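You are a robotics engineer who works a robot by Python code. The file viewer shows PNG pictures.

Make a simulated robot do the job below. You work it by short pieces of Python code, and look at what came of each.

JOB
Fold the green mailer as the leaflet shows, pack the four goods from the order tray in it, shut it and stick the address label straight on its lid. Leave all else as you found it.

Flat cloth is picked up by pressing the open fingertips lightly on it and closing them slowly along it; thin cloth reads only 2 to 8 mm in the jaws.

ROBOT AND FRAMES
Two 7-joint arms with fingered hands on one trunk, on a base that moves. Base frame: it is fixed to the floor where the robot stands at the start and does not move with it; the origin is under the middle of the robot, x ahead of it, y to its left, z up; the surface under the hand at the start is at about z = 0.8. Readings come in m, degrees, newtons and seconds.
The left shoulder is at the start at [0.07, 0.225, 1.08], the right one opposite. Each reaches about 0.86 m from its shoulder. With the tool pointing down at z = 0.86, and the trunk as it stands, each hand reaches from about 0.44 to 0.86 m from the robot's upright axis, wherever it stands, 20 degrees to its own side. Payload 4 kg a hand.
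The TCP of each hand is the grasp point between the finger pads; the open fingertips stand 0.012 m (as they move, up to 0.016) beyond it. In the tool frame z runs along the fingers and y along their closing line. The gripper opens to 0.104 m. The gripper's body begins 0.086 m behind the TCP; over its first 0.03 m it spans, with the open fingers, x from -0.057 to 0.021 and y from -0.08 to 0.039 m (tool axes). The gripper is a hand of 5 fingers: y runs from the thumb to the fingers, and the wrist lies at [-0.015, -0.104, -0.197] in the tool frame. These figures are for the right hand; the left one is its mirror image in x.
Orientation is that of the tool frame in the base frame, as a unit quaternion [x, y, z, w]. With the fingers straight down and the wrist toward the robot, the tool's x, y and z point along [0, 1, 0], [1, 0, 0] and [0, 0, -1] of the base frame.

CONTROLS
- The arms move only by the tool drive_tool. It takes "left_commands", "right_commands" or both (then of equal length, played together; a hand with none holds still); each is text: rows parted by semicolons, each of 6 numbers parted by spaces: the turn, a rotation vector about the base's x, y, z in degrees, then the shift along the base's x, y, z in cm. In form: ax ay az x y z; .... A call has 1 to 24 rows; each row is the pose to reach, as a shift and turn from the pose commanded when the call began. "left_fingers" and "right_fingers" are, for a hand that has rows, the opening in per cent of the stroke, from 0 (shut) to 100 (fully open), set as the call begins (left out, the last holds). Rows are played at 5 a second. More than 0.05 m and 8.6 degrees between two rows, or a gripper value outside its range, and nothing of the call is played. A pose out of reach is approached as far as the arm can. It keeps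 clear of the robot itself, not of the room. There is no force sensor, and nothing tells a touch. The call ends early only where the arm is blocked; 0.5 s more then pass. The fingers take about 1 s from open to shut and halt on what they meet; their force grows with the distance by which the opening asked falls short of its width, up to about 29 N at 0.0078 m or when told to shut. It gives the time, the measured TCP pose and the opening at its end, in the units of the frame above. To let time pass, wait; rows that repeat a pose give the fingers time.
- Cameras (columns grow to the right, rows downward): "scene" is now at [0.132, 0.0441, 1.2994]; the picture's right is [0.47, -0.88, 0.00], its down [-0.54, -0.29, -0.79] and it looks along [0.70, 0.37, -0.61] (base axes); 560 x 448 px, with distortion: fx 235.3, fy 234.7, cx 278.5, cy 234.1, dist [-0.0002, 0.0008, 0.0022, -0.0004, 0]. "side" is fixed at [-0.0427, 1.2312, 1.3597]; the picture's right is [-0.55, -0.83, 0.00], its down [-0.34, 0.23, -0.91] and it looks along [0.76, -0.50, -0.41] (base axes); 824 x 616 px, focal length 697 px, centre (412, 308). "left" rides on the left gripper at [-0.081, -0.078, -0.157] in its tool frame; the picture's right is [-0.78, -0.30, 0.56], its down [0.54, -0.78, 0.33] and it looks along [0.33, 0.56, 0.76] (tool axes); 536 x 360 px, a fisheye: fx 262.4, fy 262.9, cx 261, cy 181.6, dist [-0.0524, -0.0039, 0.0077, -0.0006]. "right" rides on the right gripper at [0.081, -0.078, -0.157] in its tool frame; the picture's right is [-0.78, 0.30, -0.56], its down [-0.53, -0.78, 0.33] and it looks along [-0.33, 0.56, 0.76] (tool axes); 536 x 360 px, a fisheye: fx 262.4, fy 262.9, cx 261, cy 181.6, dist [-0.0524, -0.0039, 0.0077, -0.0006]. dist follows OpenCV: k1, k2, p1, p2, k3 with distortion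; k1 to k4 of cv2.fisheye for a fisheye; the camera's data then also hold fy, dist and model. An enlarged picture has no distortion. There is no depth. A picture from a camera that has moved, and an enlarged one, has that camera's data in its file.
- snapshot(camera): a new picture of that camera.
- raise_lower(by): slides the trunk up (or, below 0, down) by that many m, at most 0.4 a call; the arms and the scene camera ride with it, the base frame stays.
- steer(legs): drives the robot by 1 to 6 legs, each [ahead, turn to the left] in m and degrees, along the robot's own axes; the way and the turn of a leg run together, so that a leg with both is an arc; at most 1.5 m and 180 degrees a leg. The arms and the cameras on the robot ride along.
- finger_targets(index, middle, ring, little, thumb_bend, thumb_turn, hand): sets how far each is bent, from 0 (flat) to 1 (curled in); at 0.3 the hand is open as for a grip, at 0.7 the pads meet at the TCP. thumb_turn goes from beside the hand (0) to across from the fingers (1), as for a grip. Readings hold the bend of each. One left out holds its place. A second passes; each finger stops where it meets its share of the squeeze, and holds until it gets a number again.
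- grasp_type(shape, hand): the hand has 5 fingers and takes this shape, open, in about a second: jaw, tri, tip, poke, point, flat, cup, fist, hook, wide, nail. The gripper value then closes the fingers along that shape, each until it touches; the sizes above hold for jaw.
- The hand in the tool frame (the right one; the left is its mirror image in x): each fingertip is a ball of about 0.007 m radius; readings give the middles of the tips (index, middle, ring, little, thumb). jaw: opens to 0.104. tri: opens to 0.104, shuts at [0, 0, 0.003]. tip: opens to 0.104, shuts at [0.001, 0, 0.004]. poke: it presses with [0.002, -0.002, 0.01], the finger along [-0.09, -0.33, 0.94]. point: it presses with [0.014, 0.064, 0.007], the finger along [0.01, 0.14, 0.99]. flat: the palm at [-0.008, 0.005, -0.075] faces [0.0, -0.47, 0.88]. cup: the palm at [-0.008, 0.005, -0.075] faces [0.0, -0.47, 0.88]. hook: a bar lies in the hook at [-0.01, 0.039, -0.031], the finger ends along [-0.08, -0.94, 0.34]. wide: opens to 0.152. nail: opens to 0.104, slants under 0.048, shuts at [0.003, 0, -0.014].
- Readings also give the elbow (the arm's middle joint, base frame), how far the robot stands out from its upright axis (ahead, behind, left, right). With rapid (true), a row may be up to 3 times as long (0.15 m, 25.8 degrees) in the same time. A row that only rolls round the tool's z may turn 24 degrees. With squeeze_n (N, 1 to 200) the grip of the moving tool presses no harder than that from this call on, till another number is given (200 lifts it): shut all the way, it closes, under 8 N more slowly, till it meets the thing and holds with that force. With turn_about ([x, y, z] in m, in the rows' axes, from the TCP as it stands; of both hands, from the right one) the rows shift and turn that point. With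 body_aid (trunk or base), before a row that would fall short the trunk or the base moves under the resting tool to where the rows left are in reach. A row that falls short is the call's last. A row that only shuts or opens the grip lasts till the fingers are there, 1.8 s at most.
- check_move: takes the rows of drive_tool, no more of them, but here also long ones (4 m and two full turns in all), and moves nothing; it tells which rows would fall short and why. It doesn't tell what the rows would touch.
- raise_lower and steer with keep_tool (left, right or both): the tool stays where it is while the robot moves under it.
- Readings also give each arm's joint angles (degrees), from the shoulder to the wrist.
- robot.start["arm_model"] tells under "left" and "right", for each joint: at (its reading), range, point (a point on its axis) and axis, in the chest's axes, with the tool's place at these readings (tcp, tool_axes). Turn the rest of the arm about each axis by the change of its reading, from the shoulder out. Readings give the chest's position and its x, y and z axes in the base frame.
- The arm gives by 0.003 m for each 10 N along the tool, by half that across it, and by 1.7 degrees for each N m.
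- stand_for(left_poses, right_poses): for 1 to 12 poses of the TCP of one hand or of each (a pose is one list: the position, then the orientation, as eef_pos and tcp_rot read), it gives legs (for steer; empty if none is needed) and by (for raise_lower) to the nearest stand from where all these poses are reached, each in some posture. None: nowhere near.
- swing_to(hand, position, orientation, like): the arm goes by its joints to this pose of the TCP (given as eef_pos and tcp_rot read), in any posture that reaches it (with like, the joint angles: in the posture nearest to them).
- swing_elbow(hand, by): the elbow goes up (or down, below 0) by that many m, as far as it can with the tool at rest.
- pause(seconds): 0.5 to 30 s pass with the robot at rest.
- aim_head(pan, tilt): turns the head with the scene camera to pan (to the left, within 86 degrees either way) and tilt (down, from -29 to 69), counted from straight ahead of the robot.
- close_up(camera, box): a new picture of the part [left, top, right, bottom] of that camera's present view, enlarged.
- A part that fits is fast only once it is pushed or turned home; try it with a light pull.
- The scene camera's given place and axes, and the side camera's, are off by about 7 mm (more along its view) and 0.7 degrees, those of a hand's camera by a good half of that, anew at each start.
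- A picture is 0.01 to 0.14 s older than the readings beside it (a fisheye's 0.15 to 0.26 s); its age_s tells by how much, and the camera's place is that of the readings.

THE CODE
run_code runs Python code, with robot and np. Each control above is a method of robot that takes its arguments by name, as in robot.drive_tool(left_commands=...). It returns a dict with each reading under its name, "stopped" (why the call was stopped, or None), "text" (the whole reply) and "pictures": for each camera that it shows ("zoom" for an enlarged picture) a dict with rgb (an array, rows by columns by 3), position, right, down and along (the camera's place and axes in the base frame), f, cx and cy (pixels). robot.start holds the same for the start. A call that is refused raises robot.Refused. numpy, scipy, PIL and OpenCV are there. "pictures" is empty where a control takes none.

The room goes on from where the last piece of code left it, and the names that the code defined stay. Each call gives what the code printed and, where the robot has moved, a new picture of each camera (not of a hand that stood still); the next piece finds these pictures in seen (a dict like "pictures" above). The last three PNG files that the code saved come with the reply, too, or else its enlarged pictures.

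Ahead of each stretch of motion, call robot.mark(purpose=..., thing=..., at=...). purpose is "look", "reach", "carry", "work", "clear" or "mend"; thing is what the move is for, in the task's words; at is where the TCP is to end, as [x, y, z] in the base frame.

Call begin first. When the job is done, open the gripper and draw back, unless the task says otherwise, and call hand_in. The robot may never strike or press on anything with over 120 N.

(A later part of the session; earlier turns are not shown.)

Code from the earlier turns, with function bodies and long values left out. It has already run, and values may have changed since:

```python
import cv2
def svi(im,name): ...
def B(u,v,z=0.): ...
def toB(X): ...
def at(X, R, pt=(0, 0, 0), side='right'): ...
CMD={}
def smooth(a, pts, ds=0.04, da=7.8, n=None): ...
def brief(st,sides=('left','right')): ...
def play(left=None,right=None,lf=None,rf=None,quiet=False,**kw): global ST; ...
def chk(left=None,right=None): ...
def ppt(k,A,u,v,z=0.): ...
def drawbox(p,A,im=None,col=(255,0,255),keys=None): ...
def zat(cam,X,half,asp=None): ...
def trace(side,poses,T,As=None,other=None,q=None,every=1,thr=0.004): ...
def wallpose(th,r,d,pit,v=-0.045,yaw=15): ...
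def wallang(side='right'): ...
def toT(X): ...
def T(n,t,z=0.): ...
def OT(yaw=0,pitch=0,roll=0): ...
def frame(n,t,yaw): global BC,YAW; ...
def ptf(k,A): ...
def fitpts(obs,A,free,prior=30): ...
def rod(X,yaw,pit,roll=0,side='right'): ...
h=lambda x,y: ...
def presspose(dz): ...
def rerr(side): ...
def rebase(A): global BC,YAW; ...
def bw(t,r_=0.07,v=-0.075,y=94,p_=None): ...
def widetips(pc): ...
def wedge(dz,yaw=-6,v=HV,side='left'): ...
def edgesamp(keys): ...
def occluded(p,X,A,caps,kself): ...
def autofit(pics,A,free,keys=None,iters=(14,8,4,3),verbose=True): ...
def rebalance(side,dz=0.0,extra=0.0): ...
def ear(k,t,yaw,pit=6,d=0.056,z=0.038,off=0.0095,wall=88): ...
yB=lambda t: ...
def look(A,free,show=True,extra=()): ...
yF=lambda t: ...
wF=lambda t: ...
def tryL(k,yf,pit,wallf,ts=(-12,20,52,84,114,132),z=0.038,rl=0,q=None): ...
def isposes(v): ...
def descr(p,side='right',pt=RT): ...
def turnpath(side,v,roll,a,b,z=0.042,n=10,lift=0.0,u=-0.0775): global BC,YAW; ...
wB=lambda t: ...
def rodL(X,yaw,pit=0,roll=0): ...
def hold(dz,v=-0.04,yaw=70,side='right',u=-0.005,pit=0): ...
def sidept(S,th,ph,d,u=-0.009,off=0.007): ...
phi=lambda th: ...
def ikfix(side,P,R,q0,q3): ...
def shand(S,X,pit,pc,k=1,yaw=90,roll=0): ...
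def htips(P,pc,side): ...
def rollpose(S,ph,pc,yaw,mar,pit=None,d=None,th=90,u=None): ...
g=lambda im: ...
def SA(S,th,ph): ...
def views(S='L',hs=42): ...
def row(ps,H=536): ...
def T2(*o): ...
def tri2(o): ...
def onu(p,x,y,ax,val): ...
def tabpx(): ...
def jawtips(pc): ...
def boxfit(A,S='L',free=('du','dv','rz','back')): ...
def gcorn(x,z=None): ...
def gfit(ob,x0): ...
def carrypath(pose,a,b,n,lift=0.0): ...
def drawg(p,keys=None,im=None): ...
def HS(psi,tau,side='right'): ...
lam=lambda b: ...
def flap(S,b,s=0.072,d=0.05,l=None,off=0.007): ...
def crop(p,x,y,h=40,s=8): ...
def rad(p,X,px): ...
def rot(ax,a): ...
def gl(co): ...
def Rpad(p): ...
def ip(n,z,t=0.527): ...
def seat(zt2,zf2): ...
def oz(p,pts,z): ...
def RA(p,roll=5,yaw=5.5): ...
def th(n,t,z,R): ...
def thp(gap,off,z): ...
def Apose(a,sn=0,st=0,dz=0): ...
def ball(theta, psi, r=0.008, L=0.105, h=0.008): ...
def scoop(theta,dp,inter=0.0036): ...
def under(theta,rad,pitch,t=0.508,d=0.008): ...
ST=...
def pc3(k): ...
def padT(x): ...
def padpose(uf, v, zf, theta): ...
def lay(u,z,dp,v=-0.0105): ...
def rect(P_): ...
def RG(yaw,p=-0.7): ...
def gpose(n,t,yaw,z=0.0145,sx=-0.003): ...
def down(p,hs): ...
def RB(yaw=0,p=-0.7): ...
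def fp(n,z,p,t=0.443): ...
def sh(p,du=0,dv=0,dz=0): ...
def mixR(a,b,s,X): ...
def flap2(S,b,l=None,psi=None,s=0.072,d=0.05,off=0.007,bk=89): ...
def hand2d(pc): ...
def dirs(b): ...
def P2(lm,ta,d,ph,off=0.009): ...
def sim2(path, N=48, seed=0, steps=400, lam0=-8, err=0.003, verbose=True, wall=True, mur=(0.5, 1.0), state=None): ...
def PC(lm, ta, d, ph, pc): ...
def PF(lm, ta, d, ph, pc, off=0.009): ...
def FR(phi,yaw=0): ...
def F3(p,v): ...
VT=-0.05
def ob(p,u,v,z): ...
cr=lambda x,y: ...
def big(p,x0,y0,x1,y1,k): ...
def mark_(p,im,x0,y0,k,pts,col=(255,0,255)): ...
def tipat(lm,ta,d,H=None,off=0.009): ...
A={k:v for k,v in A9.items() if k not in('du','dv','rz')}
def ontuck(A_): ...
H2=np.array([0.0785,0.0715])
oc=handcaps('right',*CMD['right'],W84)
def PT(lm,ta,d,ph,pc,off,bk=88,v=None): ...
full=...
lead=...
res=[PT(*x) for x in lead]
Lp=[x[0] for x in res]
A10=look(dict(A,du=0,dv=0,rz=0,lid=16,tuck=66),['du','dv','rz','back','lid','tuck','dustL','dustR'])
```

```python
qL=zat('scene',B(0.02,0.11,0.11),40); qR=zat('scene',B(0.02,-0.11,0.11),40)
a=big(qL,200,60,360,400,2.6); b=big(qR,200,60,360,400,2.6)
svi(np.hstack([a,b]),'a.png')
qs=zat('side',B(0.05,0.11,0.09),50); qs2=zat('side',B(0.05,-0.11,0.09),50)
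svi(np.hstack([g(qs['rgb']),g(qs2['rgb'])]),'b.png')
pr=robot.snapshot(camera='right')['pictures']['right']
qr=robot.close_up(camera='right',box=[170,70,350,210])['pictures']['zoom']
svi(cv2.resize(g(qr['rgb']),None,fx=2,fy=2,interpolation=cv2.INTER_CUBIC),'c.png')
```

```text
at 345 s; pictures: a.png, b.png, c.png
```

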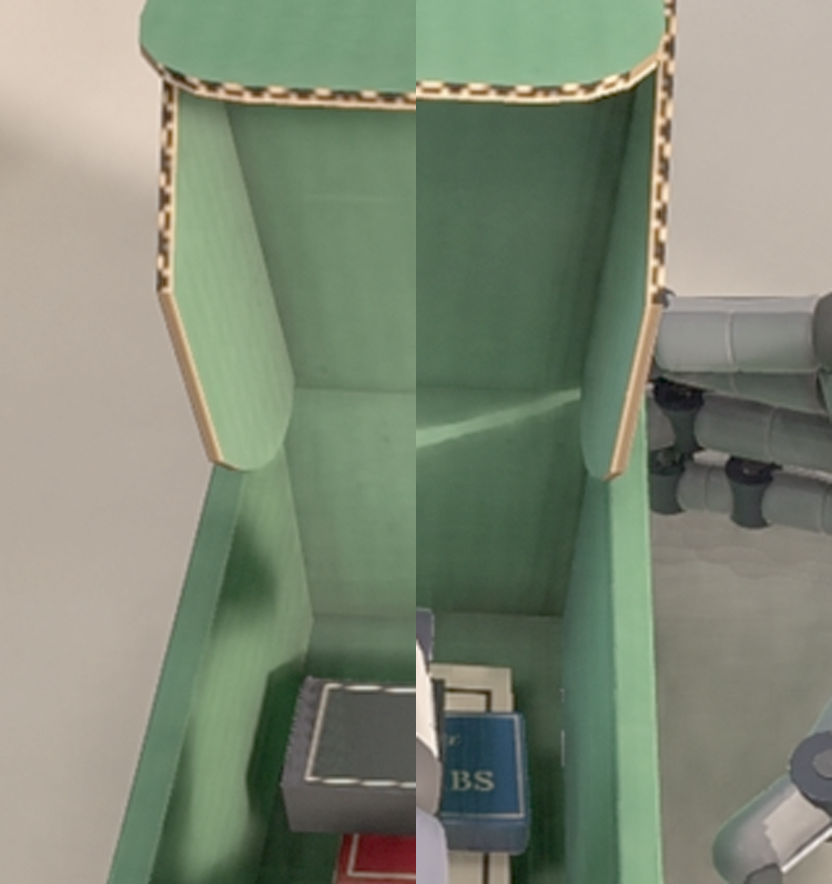

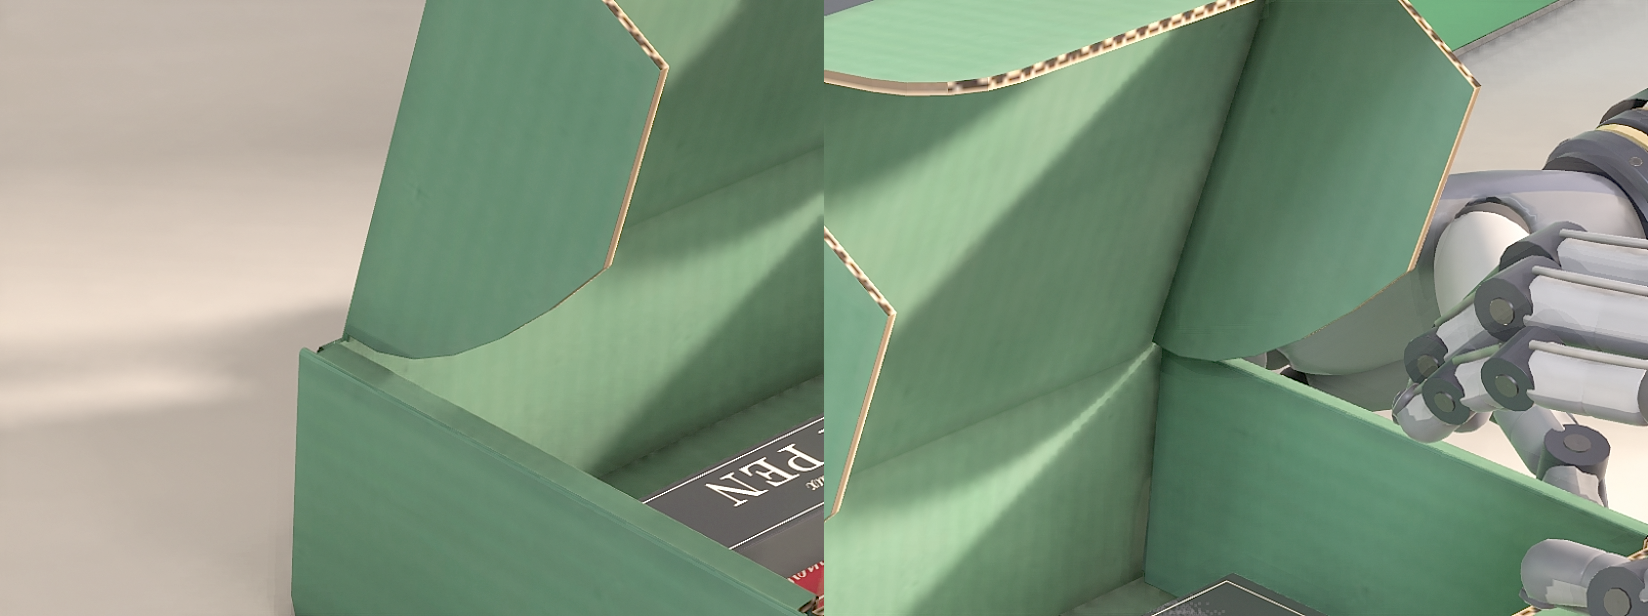

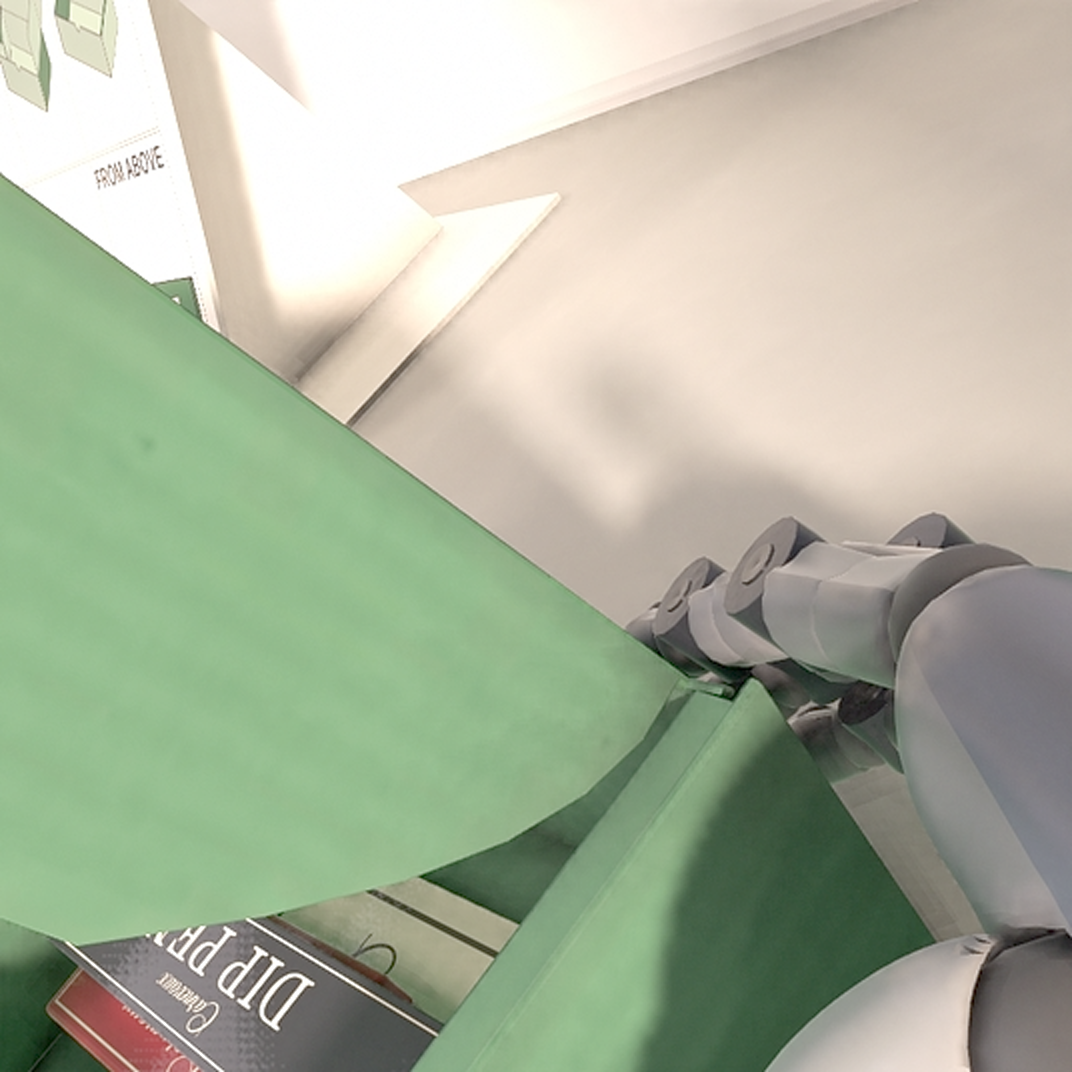

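```python
def sim3(path,N=96,seed=0,steps=400,err=0.003,verbose=True,init=(11.5,69.5),neut=(7,63),mur=(0.08,1.0),comp=0.00035):
    rg=np.random.default_rng(seed)
    muF=rg.uniform(*mur,N); muT=rg.uniform(*mur,N); eo=rg.uniform(-err,err,(N,2)); slant=rg.uniform(-0.008,0.002,N)
    ks=np.stack([rg.uniform(0.9,1.5,N),rg.uniform(0.85,1.15,N)],1)
    hds=[hand2d(max(p[3],0)) for p in path]
    q=np.tile(np.array(init,float),(N,1)); qp=np.tile(np.array(neut,float),(N,1)); kk=np.array([0.0076,0.0072])[None]*ks
    fr=np.clip(kk*(q-qp),-kk*7.5,kk*7.5)
    qd=np.zeros((N,2)); dt=0.2/steps; ft={}; out=[]; tmax=q[:,1].copy(); dfl=np.zeros((N,2))
    I=np.array([2e-3,1.5e-4]); c=np.array([0.03,0.006]); prev=None
    perp=lambda r:np.stack([-r[:,1],r[:,0]],1)
    def cp(p,a_,b_):
        ab=b_-a_; t=np.clip(((p-a_)*ab).sum(-1)/(ab*ab).sum(-1),0,1); return a_+t[:,None]*ab
    for i in range(1,len(path)):
        for s in range(steps):
            a=(s+1)/steps; P=np.array(path[i-1][:2])*(1-a)+np.array(path[i][:2])*a; ph=np.radians(path[i-1][2]*(1-a)+path[i][2]*a)
            hd={k:[hds[i-1][k][j]*(1-a)+hds[i][k][j]*a for j in (0,1)] for k in ('f1b','thb')}
            ey=np.array([np.sin(ph),np.cos(ph)]); ez=np.array([np.cos(ph),-np.sin(ph)]); M=np.stack([ey,ez],0)
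            org=P+eo+dfl; W=lambda x:org+x@M
            ftp=W(hd['f1b'][1]); tht=W(hd['thb'][1])
            if prev is None: prev=(ftp,tht,ph)
            dF=ftp-prev[0]; dT=tht-prev[1]; dph=-(ph-prev[2]); prev=(ftp,tht,ph)
            t1,n1=dirs(q[:,0]); t2,n2=dirs(q[:,0]+q[:,1]); K=H2+0.150*t1; E=K+0.067*t2
            kn=W(hd['f1b'][0])+slant[:,None]*ey
            tq=np.zeros((N,2)); Fn_={}; Ft=np.zeros((N,2)); Hh=np.broadcast_to(H2,K.shape)
            prs=[('tip',cp(ftp,K+0.002*t2,E),ftp,0.009,1,1),('tipl',cp(ftp,Hh,K),ftp,0.009,0,1),('corner',K,cp(K,kn,ftp-0.004*ez),0.009,0,1),('th',cp(tht,K,E),tht,0.0095,1,2),('eth',E,cp(E,W(hd['thb'][0]),tht-0.004*ez),0.0095,1,2),('kth',K,cp(K,W(hd['thb'][0]),tht-0.004*ez),0.0095,0,2)]
            w0=np.broadcast_to(np.array([-0.0765,0.0]),K.shape); w1=np.broadcast_to(np.array([-0.0765,0.0735]),K.shape)
            prs+=[('wall',E,cp(E,w0,w1),0.003,1,0),('wtop',cp(w1,K,E),w1,0.003,1,0)]
            for nm,pb,phd,rr,ontuck_,ishand in prs:
                dv=pb-phd; ds=np.linalg.norm(dv,axis=1)+1e-9; n=dv/ds[:,None]; pen=np.maximum(rr-ds,0); fn=pen*(7000 if ishand else 15000)
                if fn.max()==0: ft[nm]=0; continue
                tg=np.stack([-n[:,1],n[:,0]],1); pcn=pb-0.0015*n
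                r1=pcn-H2; r2=pcn-K
                vb_=perp(r1)*(qd[:,0]*dt)[:,None]+(perp(r2)*(qd[:,1]*dt)[:,None] if ontuck_ else 0)
                vh=0 if not ishand else (dF+perp(pcn-ftp)*dph if ishand==1 else dT+perp(pcn-tht)*dph)
                m=[0.45,muF,muT][ishand]
                x=np.clip(ft.get(nm,0)-4000*((vb_-vh)*tg).sum(1),-m*fn,m*fn); ft[nm]=x
                F=n*fn[:,None]+tg*x[:,None]
                tq[:,0]+=(perp(r1)*F).sum(1)
                if ontuck_: tq[:,1]+=(perp(r2)*F).sum(1)
                Fn_[nm]=fn
                if ishand: Ft+=F
            dfl+=(-Ft*comp-dfl)*dt/0.04
            tq[:,0]+=0.03*np.sin(np.radians(q[:,0]))
            qp=np.maximum(qp,0.777*q-21.8)
            fr=np.clip(fr-kk*15*np.degrees(qd*dt),-kk*7.5,kk*7.5)
            tq+=-kk*(q-qp)+fr
            qd=(qd+dt*tq/I)/(1+dt*c/I); q=q+np.degrees(qd*dt); tmax=np.maximum(tmax,q[:,1])
        d=((tht-K)*t2).sum(1); sl=-((ftp-K)*t1).sum(1)
        out.append((q.copy(),d,E.copy(),tmax.copy()))
        if verbose:
            pr_=lambda x,f='%.0f':'/'.join(f%v for v in np.percentile(x,[0,50,100]))
            print(i,np.round(path[i],3).tolist(),'lam',pr_(q[:,0]),'tau',pr_(q[:,1]),'d',pr_(d*1e3),'s',pr_(sl*1e3),'E',pr_(E[:,0]*1e3),pr_(E[:,1]*1e3),'thz %.0f'%(tht[:,1].min()*1e3),'Fu',pr_(Ft[:,0]),'Fz',pr_(Ft[:,1]),{k:round(float(v.max())) for k,v in Fn_.items() if v.max()>0.3})
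    return out
H2=np.array([0.0765,0.072])
def PTh(lm,ta,ph,pc,d=None,off=0.0095,offF=0.009):
    hd=hand2d(pc); w=hd['f1b'][1][0]-hd['thb'][1][0]
    if d is None: d=(w*np.sin(np.radians(ph+lm))+off*np.cos(np.radians(ta))-offF)/np.sin(np.radians(ta))
    t1,_=dirs(lm); t2,n2=dirs(lm+ta); X=H2+0.150*t1+d*t2+off*n2; p=np.radians(ph); t=hd['thb'][1]
    return (*(X-t[0]*np.array([np.sin(p),np.cos(p)])-t[1]*np.array([np.cos(p),-np.sin(p)])),ph,pc)
pc=29
path=[PTh(11.5,69.5,66,pc,0.048,0.03),PTh(11.5,69.5,68,pc,0.048,0.011),PTh(22,73,70,pc,0.047,0.0085),PTh(33,77,70,pc,0.046,0.008),PTh(44,83,68,pc,0.045,0.0075),PTh(52,92,64,pc,None,0.007),PTh(57,101,60,pc,None,0.0065),PTh(60,106,58,pc,None,0.006),PTh(64,107,56,pc,None,0.006),PTh(68,105,56,pc,None,0.006)]
o=sim3(path)
```

```text
1 [0.028, 0.251, 68.0, 29.0] lam 12/12/12 tau 70/70/70 d 45/47/51 s -40/-36/-33 E -21/-20/-20 228/229/229 thz 234 Fu -0/0/1 Fz -2/0/0 {'th': 2}
2 [-0.0, 0.229, 70.0, 29.0] lam 20/22/24 tau 71/73/75 d 42/47/53 s -23/-19/-16 E -52/-46/-42 202/205/209 thz 213 Fu -0/0/1 Fz -3/-3/-2 {'th': 3}
3 [-0.024, 0.203, 70.0, 29.0] lam 31/33/36 tau 74/77/82 d 40/45/54 s -8/-4/-1 E -74/-68/-62 170/175/180 thz 188 Fu -1/1/2 Fz -6/-3/-2 {'tipl': 3, 'th': 4}
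4 [-0.041, 0.173, 68.0, 29.0] lam 42/44/47 tau 79/83/88 d 38/44/48 s 5/10/13 E -87/-82/-76 133/139/146 thz 157 Fu 1/2/3 Fz -6/-4/-3 {'tipl': 3, 'th': 6}
5 [-0.048, 0.149, 64.0, 29.0] lam 51/52/55 tau 86/91/96 d 36/42/45 s 15/20/24 E -87/-82/-77 102/109/117 thz 132 Fu 3/5/8 Fz -9/-5/-4 {'tipl': 6, 'th': 8}
6 [-0.047, 0.134, 60.0, 29.0] lam 56/58/61 tau 95/100/104 d 36/41/44 s 23/28/31 E -81/-76/-71 83/90/98 thz 115 Fu 5/7/11 Fz -9/-5/-4 {'tipl': 8, 'th': 10}
7 [-0.046, 0.125, 58.0, 29.0] lam 58/61/64 tau 100/105/109 d 35/41/44 s 27/32/36 E -76/-70/-66 73/80/88 thz 105 Fu 6/8/12 Fz -9/-5/-4 {'tipl': 8, 'th': 12}
8 [-0.048, 0.116, 56.0, 29.0] lam 62/64/67 tau 100/106/110 d 35/41/43 s 29/35/38 E -76/-70/-65 64/71/78 thz 95 Fu 5/9/13 Fz -14/-5/-3 {'tipl': 11, 'th': 12, 'wall': 3, 'wtop': 3}
9 [-0.05, 0.109, 56.0, 29.0] lam 63/68/70 tau 99/105/109 d 35/39/44 s 29/36/40 E -78/-70/-65 56/62/76 thz 88 Fu 3/7/10 Fz -29/-5/-3 {'tipl': 22, 'th': 12, 'wall': 10, 'wtop': 10}
at 345 s; pictures: none, as the robot has not moved
```

```python
A10=look(dict(A10,back=91,lid=10.5),['du','dv','rz','lid','tuck'],show=False)
print(ppt('tuck',A10,0.301,0),ppt('tuck',A10,0.368,0))
VT=-0.055
st0=F3(PTh(11.5,69.5,68,29,0.048,0.014),VT)
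Lp=smooth(CMD['left'],[(B(-0.082,-0.052,0.17),FR(41)),(B(-0.065,VT,0.245),FR(53)),(B(-0.005,VT,0.278),FR(64)),st0],n=8)
for p in Lp: print(toB(p[0]).round(3))
trace('left',Lp,widetips(29),A10,thr=0.02,other=oc)
chk(Lp,None)
```

```text
n [69, 80] med 0.63 {'front': 90.0, 'back': 91.0, 'earBR': 90.0, 'earFR': 90.0, 'earBL': 90.0, 'earFL': 90.0, 'lid': 12.6, 'outL': 90.0, 'stripL': 90.0, 'inL': 90.0, 'outR': 90.0, 'stripR': 90.0, 'inR': 90.0, 'dustR': 92.8, 'dustL': 94.6, 'tuck': 65.6, 'du': -0.3, 'dv': 1.0, 'rz': 0.0}
[0.0393 0.001  0.2151] [-0.026   0.001   0.2275]
[-0.08  -0.051  0.14 ]
[-0.079 -0.052  0.17 ]
[-0.075 -0.053  0.199]
[-0.067 -0.054  0.227]
[-0.05  -0.055  0.25 ]
[-0.026 -0.055  0.266]
[ 0.003 -0.055  0.269]
[ 0.028 -0.055  0.254]
0 [ 39  17 -79 113 -47 -82  79]  (0.102, 'thb', 'thb') {}
1 [ 42  16 -75 117 -38 -85  72]  (0.12, 'thb', 'thb') {}
2 [ 45  13 -71 119 -28 -90  66]  (0.141, 'thb', 'thb') {'tuck': ('f1b', 19.9)}
3 [ 49  11 -65 119 -19 -94  61]  (0.163, 'thb', 'thb') {'tuck': ('f1b', 12.0)}
4 [ 53   8 -60 116 -10 -96  56]  (0.181, 'thb', 'thb') {}
5 [ 57   5 -55 109  -3 -96  53]  (0.187, 'f0b', 'cam') {}
6 [ 60   3 -52 101   3 -95  50]  (0.185, 'thb', 'cam') {'tuck': ('thb', 14.4)}
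7 [ 61   2 -50  94   5 -91  49]  (0.178, 'thb', 'f0a') {'tuck': ('thb', 5.7)}
every row is in reach
left fingertips at the last pose, as now bent (base frame): [[0.643, 0.467, 1.061], [0.642, 0.484, 1.061], [0.641, 0.501, 1.066], [0.637, 0.514, 1.078], [0.601, 0.469, 1.046]]
at 345 s; pictures: scene, side, 1299_zoom.png, 1301_zoom.png
```

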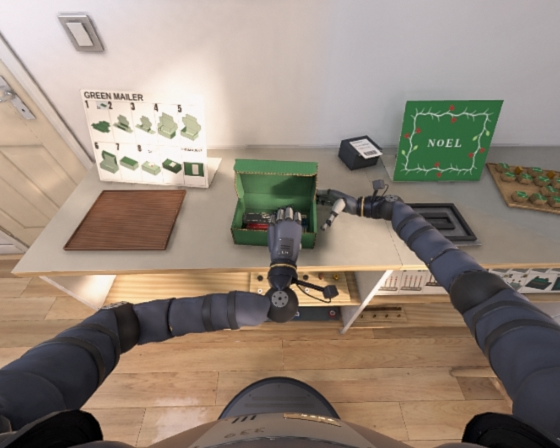

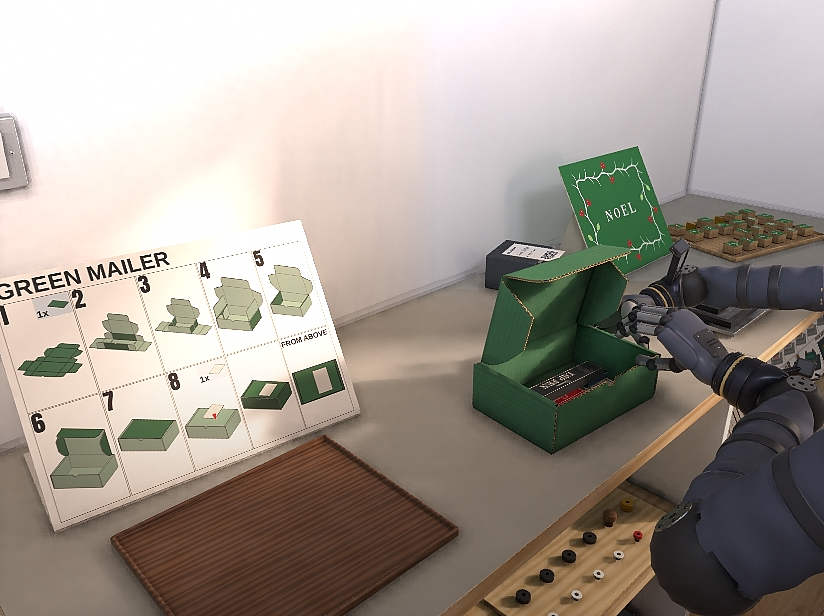

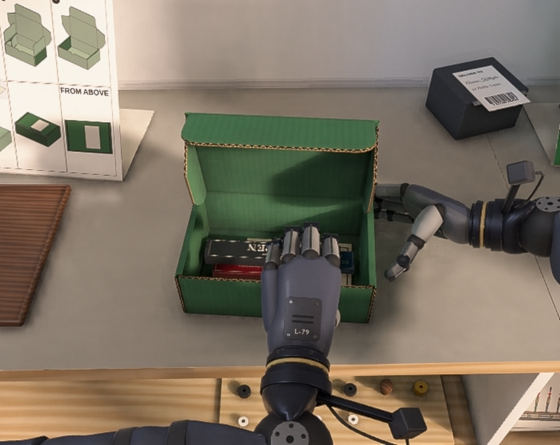

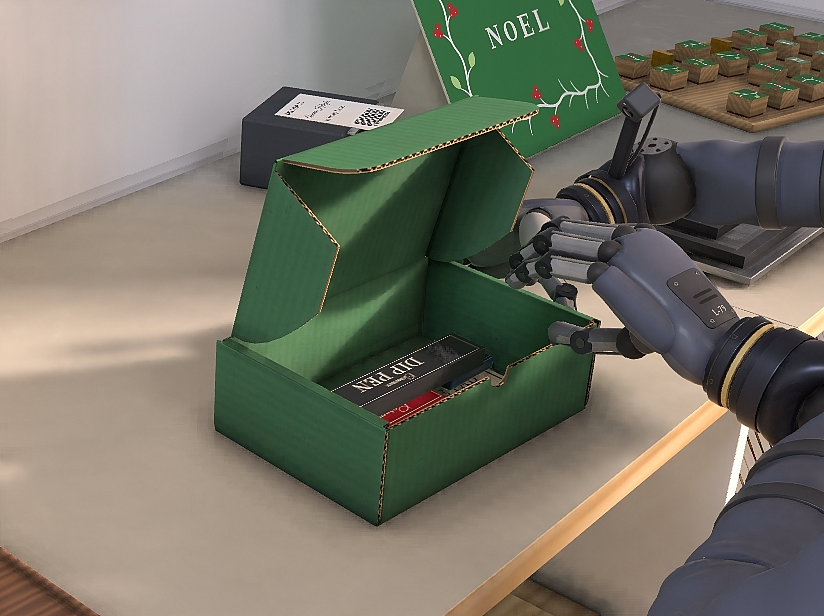

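```python
st0=F3(PTh(13.6,66,68,29,0.048,0.014),VT)
Lp=smooth(CMD['left'],[(B(-0.085,-0.052,0.17),FR(41)),(B(-0.07,VT,0.245),FR(53)),(B(-0.012,VT,0.276),FR(64)),st0],n=8)
robot.mark(purpose='mend',thing='lid of the green mailer',at=[float(x) for x in st0[0]])
r=play(Lp,None,lf=29)
ontuck(A10)
```

```text
left B [ 0.0225 -0.0557  0.2545] err mm [-0.8 -0.7  0.2] ang 0.5 w 0.0428 q [ 60   2 -50  95   4 -91  48] bend [0.53, 0.54, 0.53, 0.53, 0.54, 1.0]
H [0.0733 0.001  0.0711] K [0.0393 0.001  0.2151] E [-0.026   0.001   0.2275]
  tip [ 0.0514 -0.0616  0.2622] d -3.0 off 48.6
  tip [ 0.0513 -0.0452  0.2621] d -2.9 off 48.4
  tip [ 0.0498 -0.0279  0.2662] d -0.7 off 52.2
  tip [ 0.0462 -0.0134  0.2773] d 5.0 off 62.4
  tip [-0.0042 -0.0558  0.2399] d 47.4 off 16.3
at 347 s; pictures: scene, left, side
```

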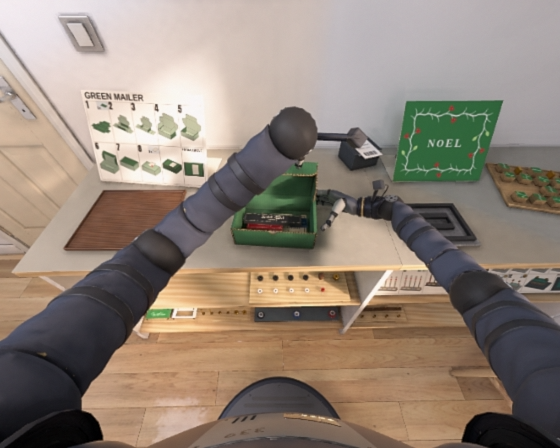

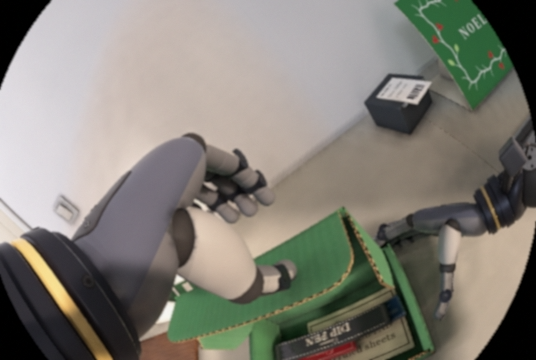

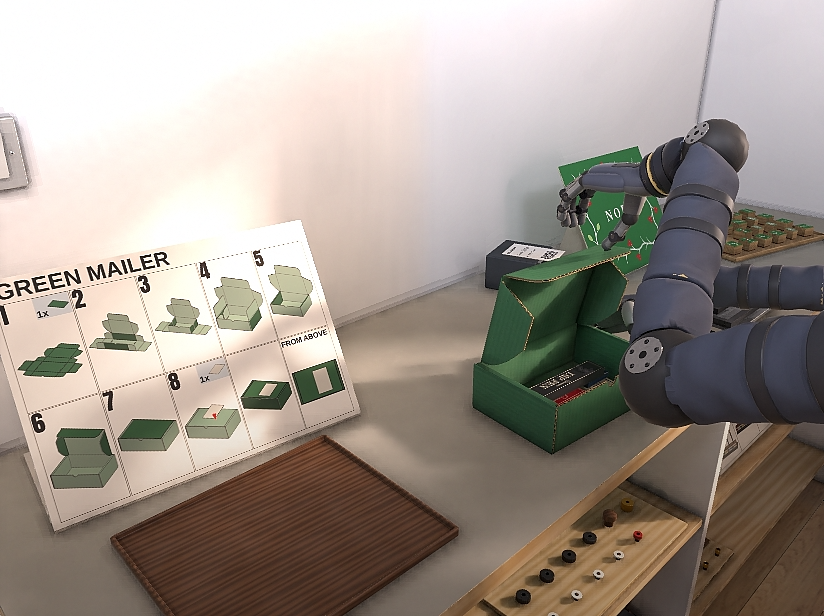

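```python
pc=29; path=[PTh(13.6,66,68,pc,0.048,0.014)]
for hu,a in [(0.0755,(15,68,69,pc,0.048,0.009)),(0.0755,(24,72,70,pc,0.047,0.0085)),(0.076,(34,77,70,pc,0.046,0.008)),(0.0765,(44,83,68,pc,0.045,0.0075)),(0.077,(51,91,64,pc,None,0.007)),(0.078,(56,100,61,pc,None,0.0065))]:
    H2=np.array([hu,0.072]); path.append(PTh(*a))
H2=np.array([0.0765,0.072]); o=sim3(path,init=(13.6,66),neut=(8,60))
Lp=[F3(p,VT) for p in path[1:]]
chk(Lp,None)
robot.mark(purpose='work',thing='lid of the green mailer',at=[float(x) for x in Lp[-1][0]])
r=play(Lp,None)
A11=look(dict(A10,back=89,lid=57,tuck=99),['du','dv','rz','back','lid','tuck'])
ontuck(A11)
```

```text
1 [0.017, 0.245, 69.0, 29.0] lam 14/15/17 tau 66/67/69 d 44/49/53 s -35/-32/-29 E -34/-29/-26 222/226/228 thz 229 Fu -0/0/1 Fz -3/-2/-1 {'th': 3}
2 [-0.006, 0.226, 70.0, 29.0] lam 23/24/27 tau 67/71/73 d 41/47/52 s -22/-18/-15 E -59/-52/-49 199/202/207 thz 211 Fu -0/0/1 Fz -4/-3/-2 {'th': 4}
3 [-0.027, 0.2, 70.0, 29.0] lam 33/34/38 tau 71/76/79 d 37/45/50 s -7/-4/-0 E -79/-71/-69 167/172/177 thz 186 Fu 0/1/2 Fz -4/-3/-3 {'th': 5}
4 [-0.041, 0.173, 68.0, 29.0] lam 43/44/48 tau 77/82/86 d 35/43/48 s 5/9/13 E -90/-82/-80 133/139/145 thz 157 Fu 1/3/4 Fz -6/-4/-3 {'tipl': 2, 'th': 6}
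5 [-0.047, 0.152, 64.0, 29.0] lam 50/52/55 tau 86/91/95 d 33/42/46 s 14/19/22 E -89/-82/-77 105/112/119 thz 134 Fu 4/5/7 Fz -7/-5/-4 {'tipl': 6, 'th': 8}
6 [-0.045, 0.136, 61.0, 29.0] lam 54/56/60 tau 95/101/105 d 34/41/44 s 23/28/31 E -80/-74/-70 85/94/100 thz 118 Fu 5/8/10 Fz -9/-5/-4 {'tipl': 8, 'th': 11}
every row is in reach
left fingertips at the last pose, as now bent (base frame): [[0.576, 0.461, 0.95], [0.575, 0.478, 0.95], [0.573, 0.495, 0.954], [0.566, 0.508, 0.965], [0.524, 0.463, 0.922]]
left B [-0.0467 -0.0564  0.1373] err mm [-1.7 -1.4  1. ] ang 0.3 w 0.0454 q [ 43  10 -63 109 -14 -86  61] bend [0.53, 0.53, 0.53, 0.53, 0.52, 1.0]
n [14, 51] med 0.39 {'front': 90.0, 'back': 92.0, 'earBR': 90.0, 'earFR': 90.0, 'earBL': 90.0, 'earFL': 90.0, 'lid': 57.8, 'outL': 90.0, 'stripL': 90.0, 'inL': 90.0, 'outR': 90.0, 'stripR': 90.0, 'inR': 90.0, 'dustR': 92.8, 'dustL': 94.6, 'tuck': 81.2, 'du': 4.4, 'dv': 2.9, 'rz': 0.4}
H [0.0771 0.0034 0.0698] K [-0.0501  0.0025  0.1453] E [-0.0919  0.0022  0.0936]
  tip [-0.0189 -0.0624  0.1483] d -21.6 off -22.3
  tip [-0.019  -0.046   0.1481] d -21.6 off -22.4
  tip [-0.0209 -0.0287  0.1521] d -23.5 off -18.4
  tip [-0.0258 -0.0142  0.1628] d -28.8 off -7.9
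  tip [-0.0731 -0.0561  0.1199] d 34.5 off 2.0
at 348 s; pictures: scene, left, side, a.png, b.png
```

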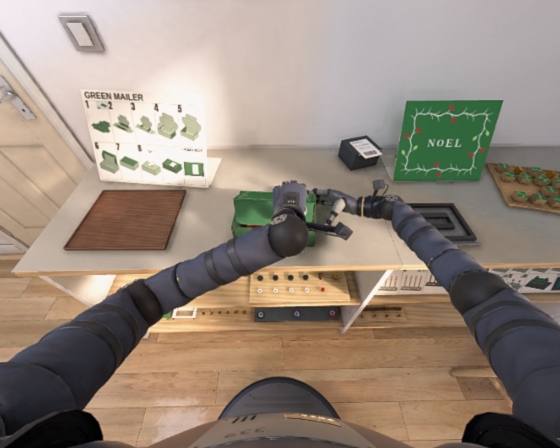

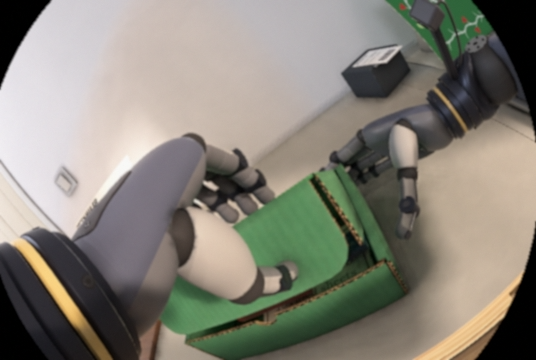

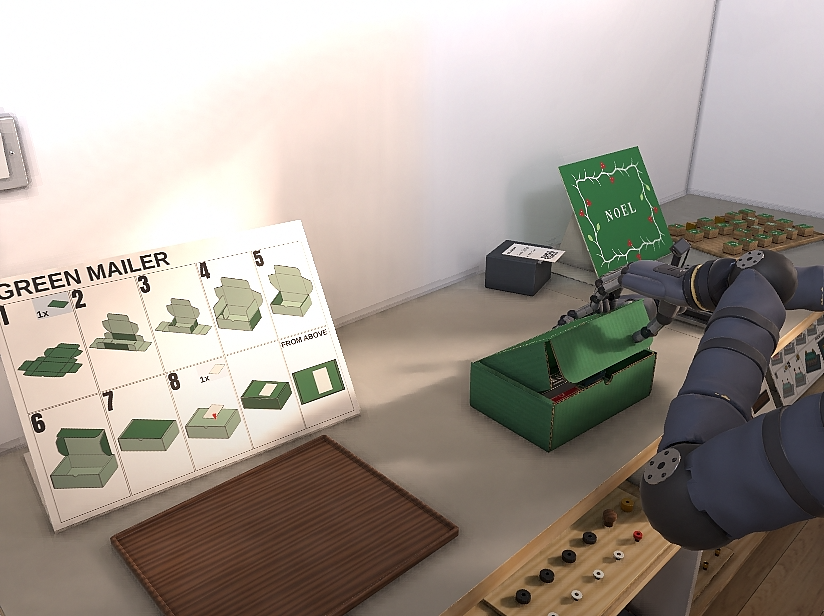

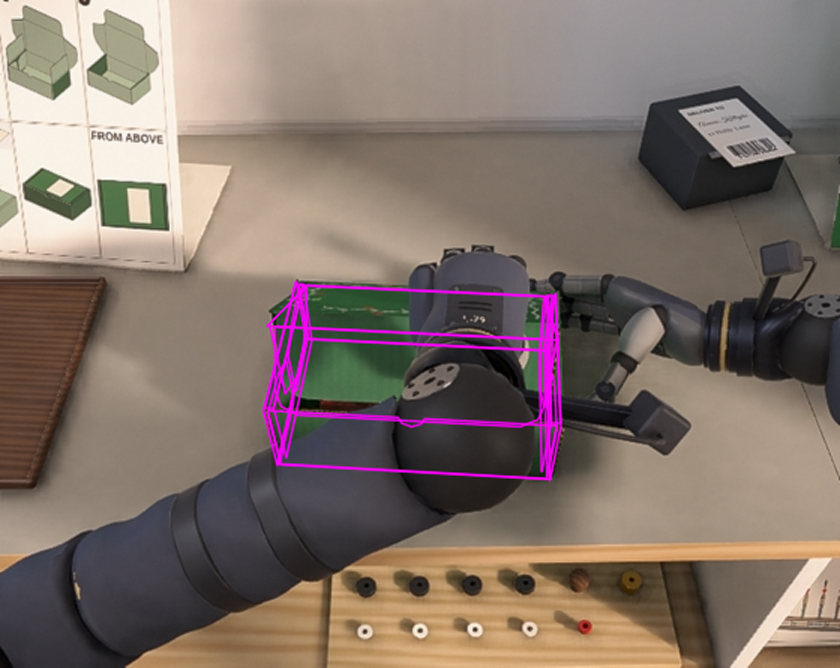

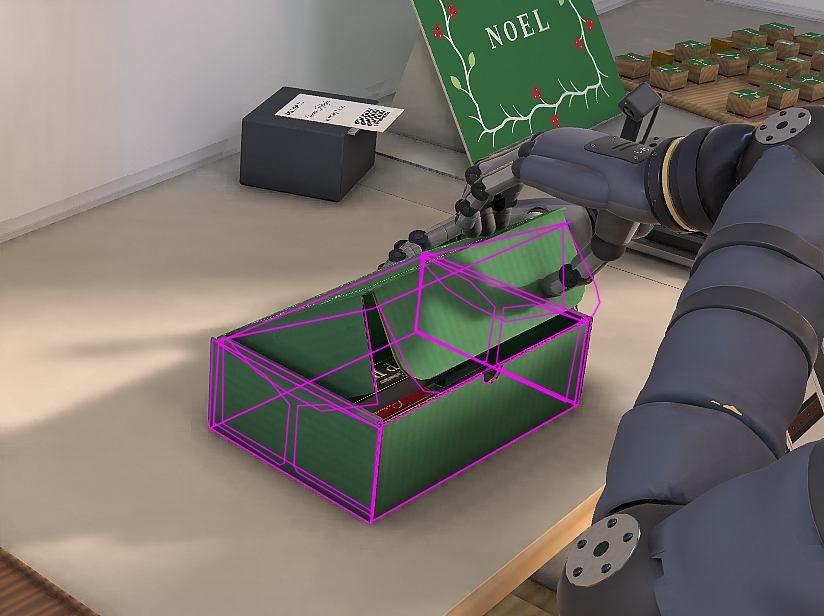

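```python
pS=zat('side',B(-0.03,0,0.09),105); pL=seen['left']; pR=robot.snapshot(camera='right')['pictures']['right']
A12=autofit([pS,pL,pR],dict(A11,back=90,lid=53,tuck=100),['du','dv','rz','back','lid','tuck'],iters=(8,5,4,3))
svi(drawbox(pS,A12,g(pS['rgb'])),'a.png')
svi(cv2.resize(drawbox(pL,A12,g(pL['rgb']))[120:360,140:440],None,fx=3.3,fy=3.3,interpolation=cv2.INTER_CUBIC),'b.png')
svi(cv2.resize(drawbox(pR,A12,g(pR['rgb']))[90:360,20:360],None,fx=3,fy=3,interpolation=cv2.INTER_CUBIC),'c.png')
ontuck(A12); print('front top',ppt('front',A12,-0.077-0.075,0.05))
```

```text
n [70, 43, 27] med 0.91 {'front': 90.0, 'back': 89.6, 'earBR': 90.0, 'earFR': 90.0, 'earBL': 90.0, 'earFL': 90.0, 'lid': 57.4, 'outL': 90.0, 'stripL': 90.0, 'inL': 90.0, 'outR': 90.0, 'stripR': 90.0, 'inR': 90.0, 'dustR': 92.8, 'dustL': 94.6, 'tuck': 91.1, 'du': 6.1, 'dv': -0.6, 'rz': 0.8}
H [0.0818 0.0005 0.0699] K [-0.0414 -0.0013  0.1517] E [-0.0765 -0.0018  0.0953]
  tip [-0.0189 -0.0624  0.1483] d -8.5 off -20.9
  tip [-0.019  -0.046   0.1481] d -8.5 off -20.9
  tip [-0.0209 -0.0287  0.1521] d -11.0 off -17.2
  tip [-0.0258 -0.0142  0.1628] d -17.5 off -7.4
  tip [-0.0731 -0.0561  0.1199] d 44.2 off 10.1
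front top [-0.0695  0.0481  0.0729]
at 348 s; pictures: a.png, b.png, c.png
```

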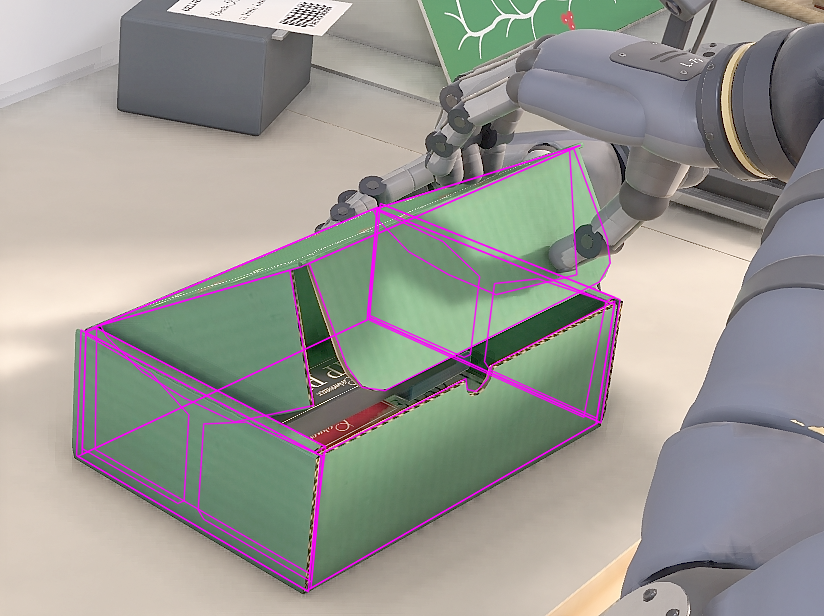

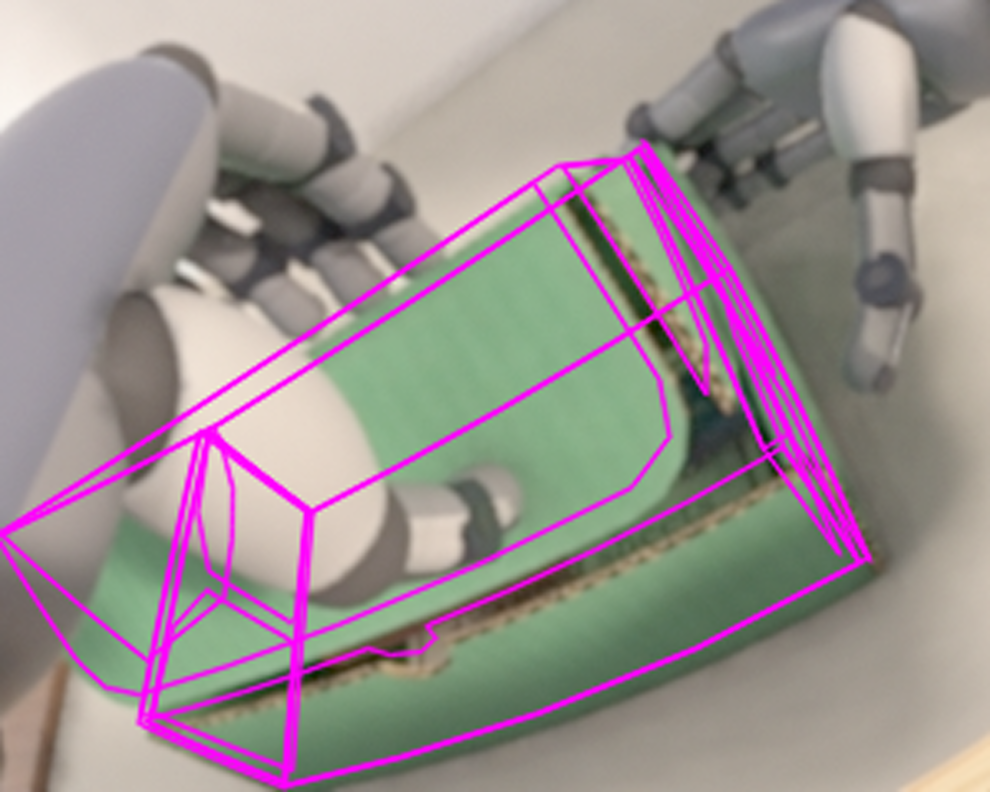

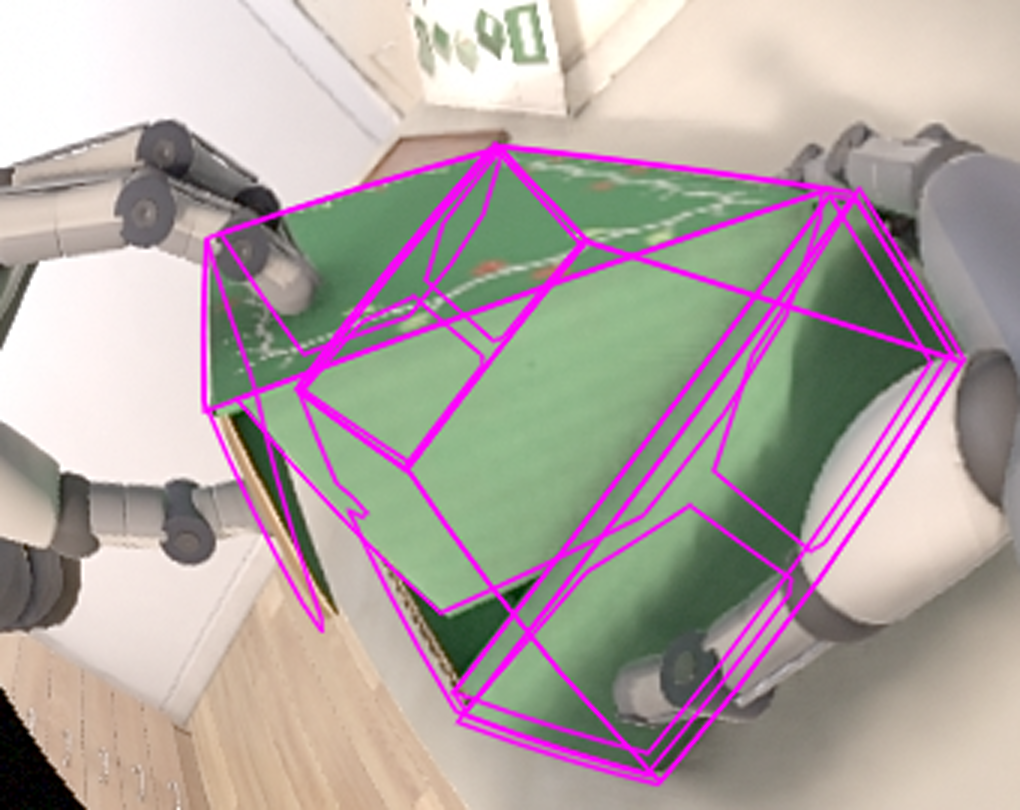

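```python
def geo(lm,ta,ph,H=np.array([0.0818,0.0699]),a=0.148,w=0.0605,oT=0.0101,oF=0.0092):
    d=(w*np.sin(np.radians(ph+lm))+oT*np.cos(np.radians(ta))-oF)/np.sin(np.radians(ta))
    t1,_=dirs(lm); t2,n2=dirs(lm+ta); K=H+a*t1; X=K+d*t2+oT*n2; p=np.radians(ph)
    return X+0.031*np.array([np.sin(p),np.cos(p)])-0.003*np.array([np.cos(p),-np.sin(p)]),d,K+0.0665*t2,X
g0=geo(57,91.1,61); print(g0)
c0=toB(CMD['left'][0]); Lp=[]
for a_ in [(58,99,59.5),(59.5,106,58)]:
    G_=geo(*a_); dd=G_[0]-g0[0]+np.array([0.0005,0]); print(a_,G_,dd)
    Lp.append((B(c0[0]+dd[0],VT,c0[2]+dd[1]),FR(a_[2])))
robot.mark(purpose='work',thing='tuck of the green mailer',at=[float(x) for x in Lp[-1][0]])
r=play(Lp,None)
pS=zat('side',B(-0.03,0,0.09),105); pL=seen['left'] if False else r['pictures']['left']; pR=robot.snapshot(camera='right')['pictures']['right']
A13=autofit([pS,pR],dict(A12,lid=60,tuck=105),['du','dv','rz','back','lid','tuck'],iters=(8,5,4,3))
svi(drawbox(pS,A13,g(pS['rgb'])),'a.png')
svi(cv2.resize(g(pL['rgb'])[120:360,140:440],None,fx=3.3,fy=3.3,interpolation=cv2.INTER_CUBIC),'b.png')
svi(cv2.resize(g(pR['rgb'])[90:360,20:360],None,fx=3,fy=3,interpolation=cv2.INTER_CUBIC),'c.png')
ontuck(A13); print('front top',ppt('front',A13,-0.077-0.075,0.0))
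```

```text
(array([-0.0485,  0.1361]), np.float64(0.044032549864921416), array([-0.0775,  0.094 ]), array([-0.0742,  0.1185]))
(58, 99, 59.5) (array([-0.0448,  0.1306]), np.float64(0.043418723850213684), array([-0.0697,  0.0871]), array([-0.07  ,  0.1123])) [ 0.0042 -0.0055]
(59.5, 106, 58) (array([-0.0417,  0.1245]), np.float64(0.04335990739009455), array([-0.0624,  0.0806]), array([-0.0664,  0.1056])) [ 0.0074 -0.0116]
left B [-0.0401 -0.0553  0.1262] err mm [-2.4 -0.3  1.4] ang 0.3 w 0.0452 q [ 42  11 -65 107 -18 -82  63] bend [0.53, 0.53, 0.53, 0.53, 0.53, 1.0]
Traceback (most recent call last):
  File "code266", line 13, in <module>
    pS=zat('side',B(-0.03,0,0.09),105); pL=seen['left'] if False else r['pictures']['left']; pR=robot.snapshot(camera='right')['pictures']['right']
                                                                      ~^^^^^^^^^^^^
TypeError: 'bool' object is not subscriptable
at 349 s; pictures: scene, left, side, 1318_zoom.png
```

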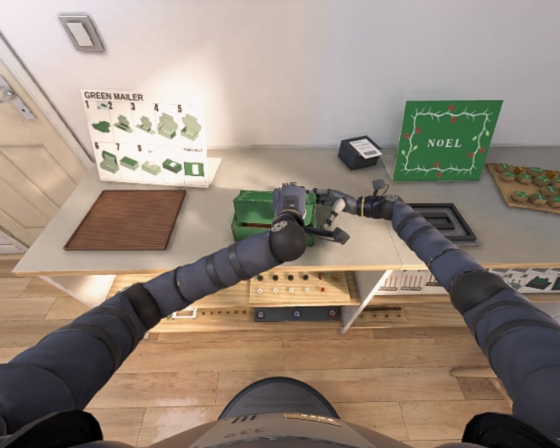

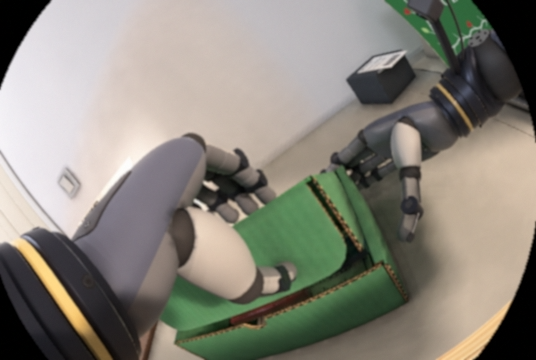

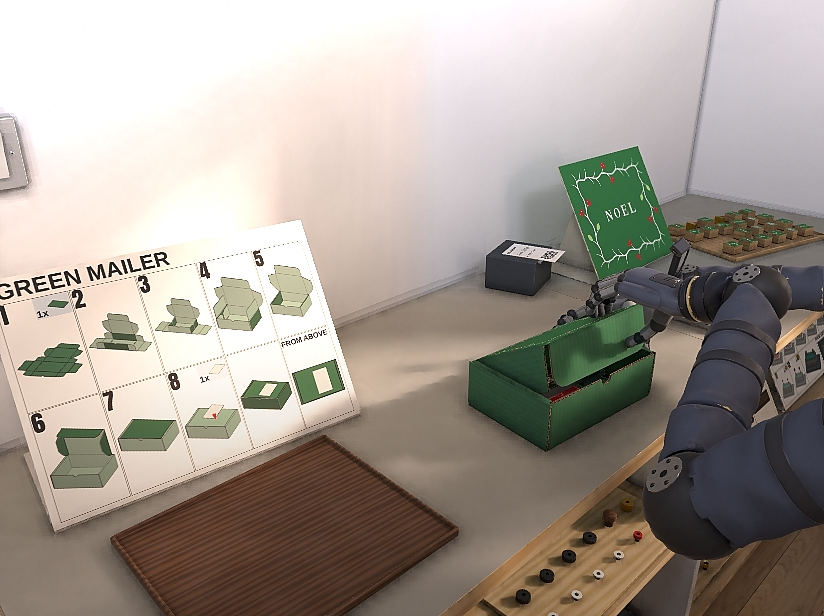

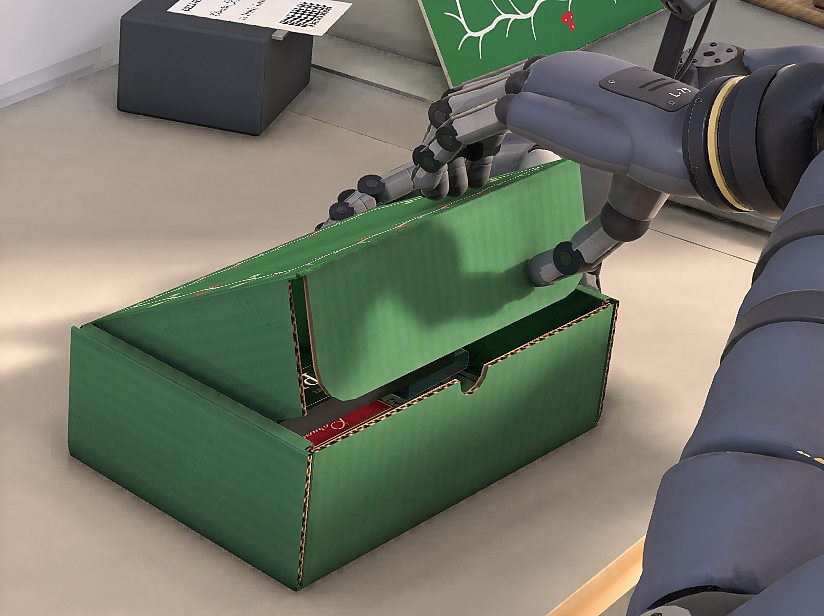

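```python
pL=seen['left']; pR=robot.snapshot(camera='right')['pictures']['right']
A13=autofit([pS,pR],dict(A12,lid=60,tuck=103,du=8,rz=-0.5),['du','dv','rz','back','lid','tuck'],iters=(8,5,4,3))
svi(drawbox(pS,A13,g(pS['rgb'])),'a.png')
svi(cv2.resize(drawbox(pR,A13,g(pR['rgb']))[90:360,20:360],None,fx=3,fy=3,interpolation=cv2.INTER_CUBIC),'b.png')
qr=robot.close_up(camera='right',box=[60,200,220,350])['pictures']['zoom']
svi(cv2.resize(g(qr['rgb']),None,fx=1.7,fy=1.7,interpolation=cv2.INTER_CUBIC),'c.png')
ontuck(A13); print('front top',ppt('front',A13,-0.077-0.075,0.0)); brief(ST)
```

```text
n [69, 20] med 0.39 {'front': 90.0, 'back': 92.6, 'earBR': 90.0, 'earFR': 90.0, 'earBL': 90.0, 'earFL': 90.0, 'lid': 56.3, 'outL': 90.0, 'stripL': 90.0, 'inL': 90.0, 'outR': 90.0, 'stripR': 90.0, 'inR': 90.0, 'dustR': 92.8, 'dustL': 94.6, 'tuck': 108.9, 'du': 8.1, 'dv': 4.2, 'rz': 0.5}
H [0.08   0.0048 0.0698] K [-0.0456  0.0037  0.1479] E [-0.0597  0.0036  0.083 ]
  tip [-0.0141 -0.0608  0.1385] d 2.6 off -32.7
  tip [-0.0129 -0.0448  0.1384] d 2.5 off -33.9
  tip [-0.015  -0.0275  0.1422] d -0.8 off -31.1
  tip [-0.0205 -0.0129  0.1526] d -9.8 off -23.6
  tip [-0.0641 -0.0543  0.1081] d 43.0 off 9.6
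front top [-0.0668  0.0035  0.0729]
left B [-0.0401 -0.0553  0.1262] err mm [-2.4 -0.3  1.4] ang 0.3 w 0.0452 q [ 42  11 -65 107 -18 -82  63] bend [0.53, 0.53, 0.53, 0.53, 0.53, 1.0]
right B [ 0.0236 -0.1062  0.0526] err mm [-1.1 -0.8  1.3] ang 0.2 w 0.1283 q [ 47  26 -48  49 128 -57 -16] bend [0.23, 0.23, 0.22, 0.16, 0.0, 1.0]
at 349 s; pictures: a.png, b.png, c.png
```

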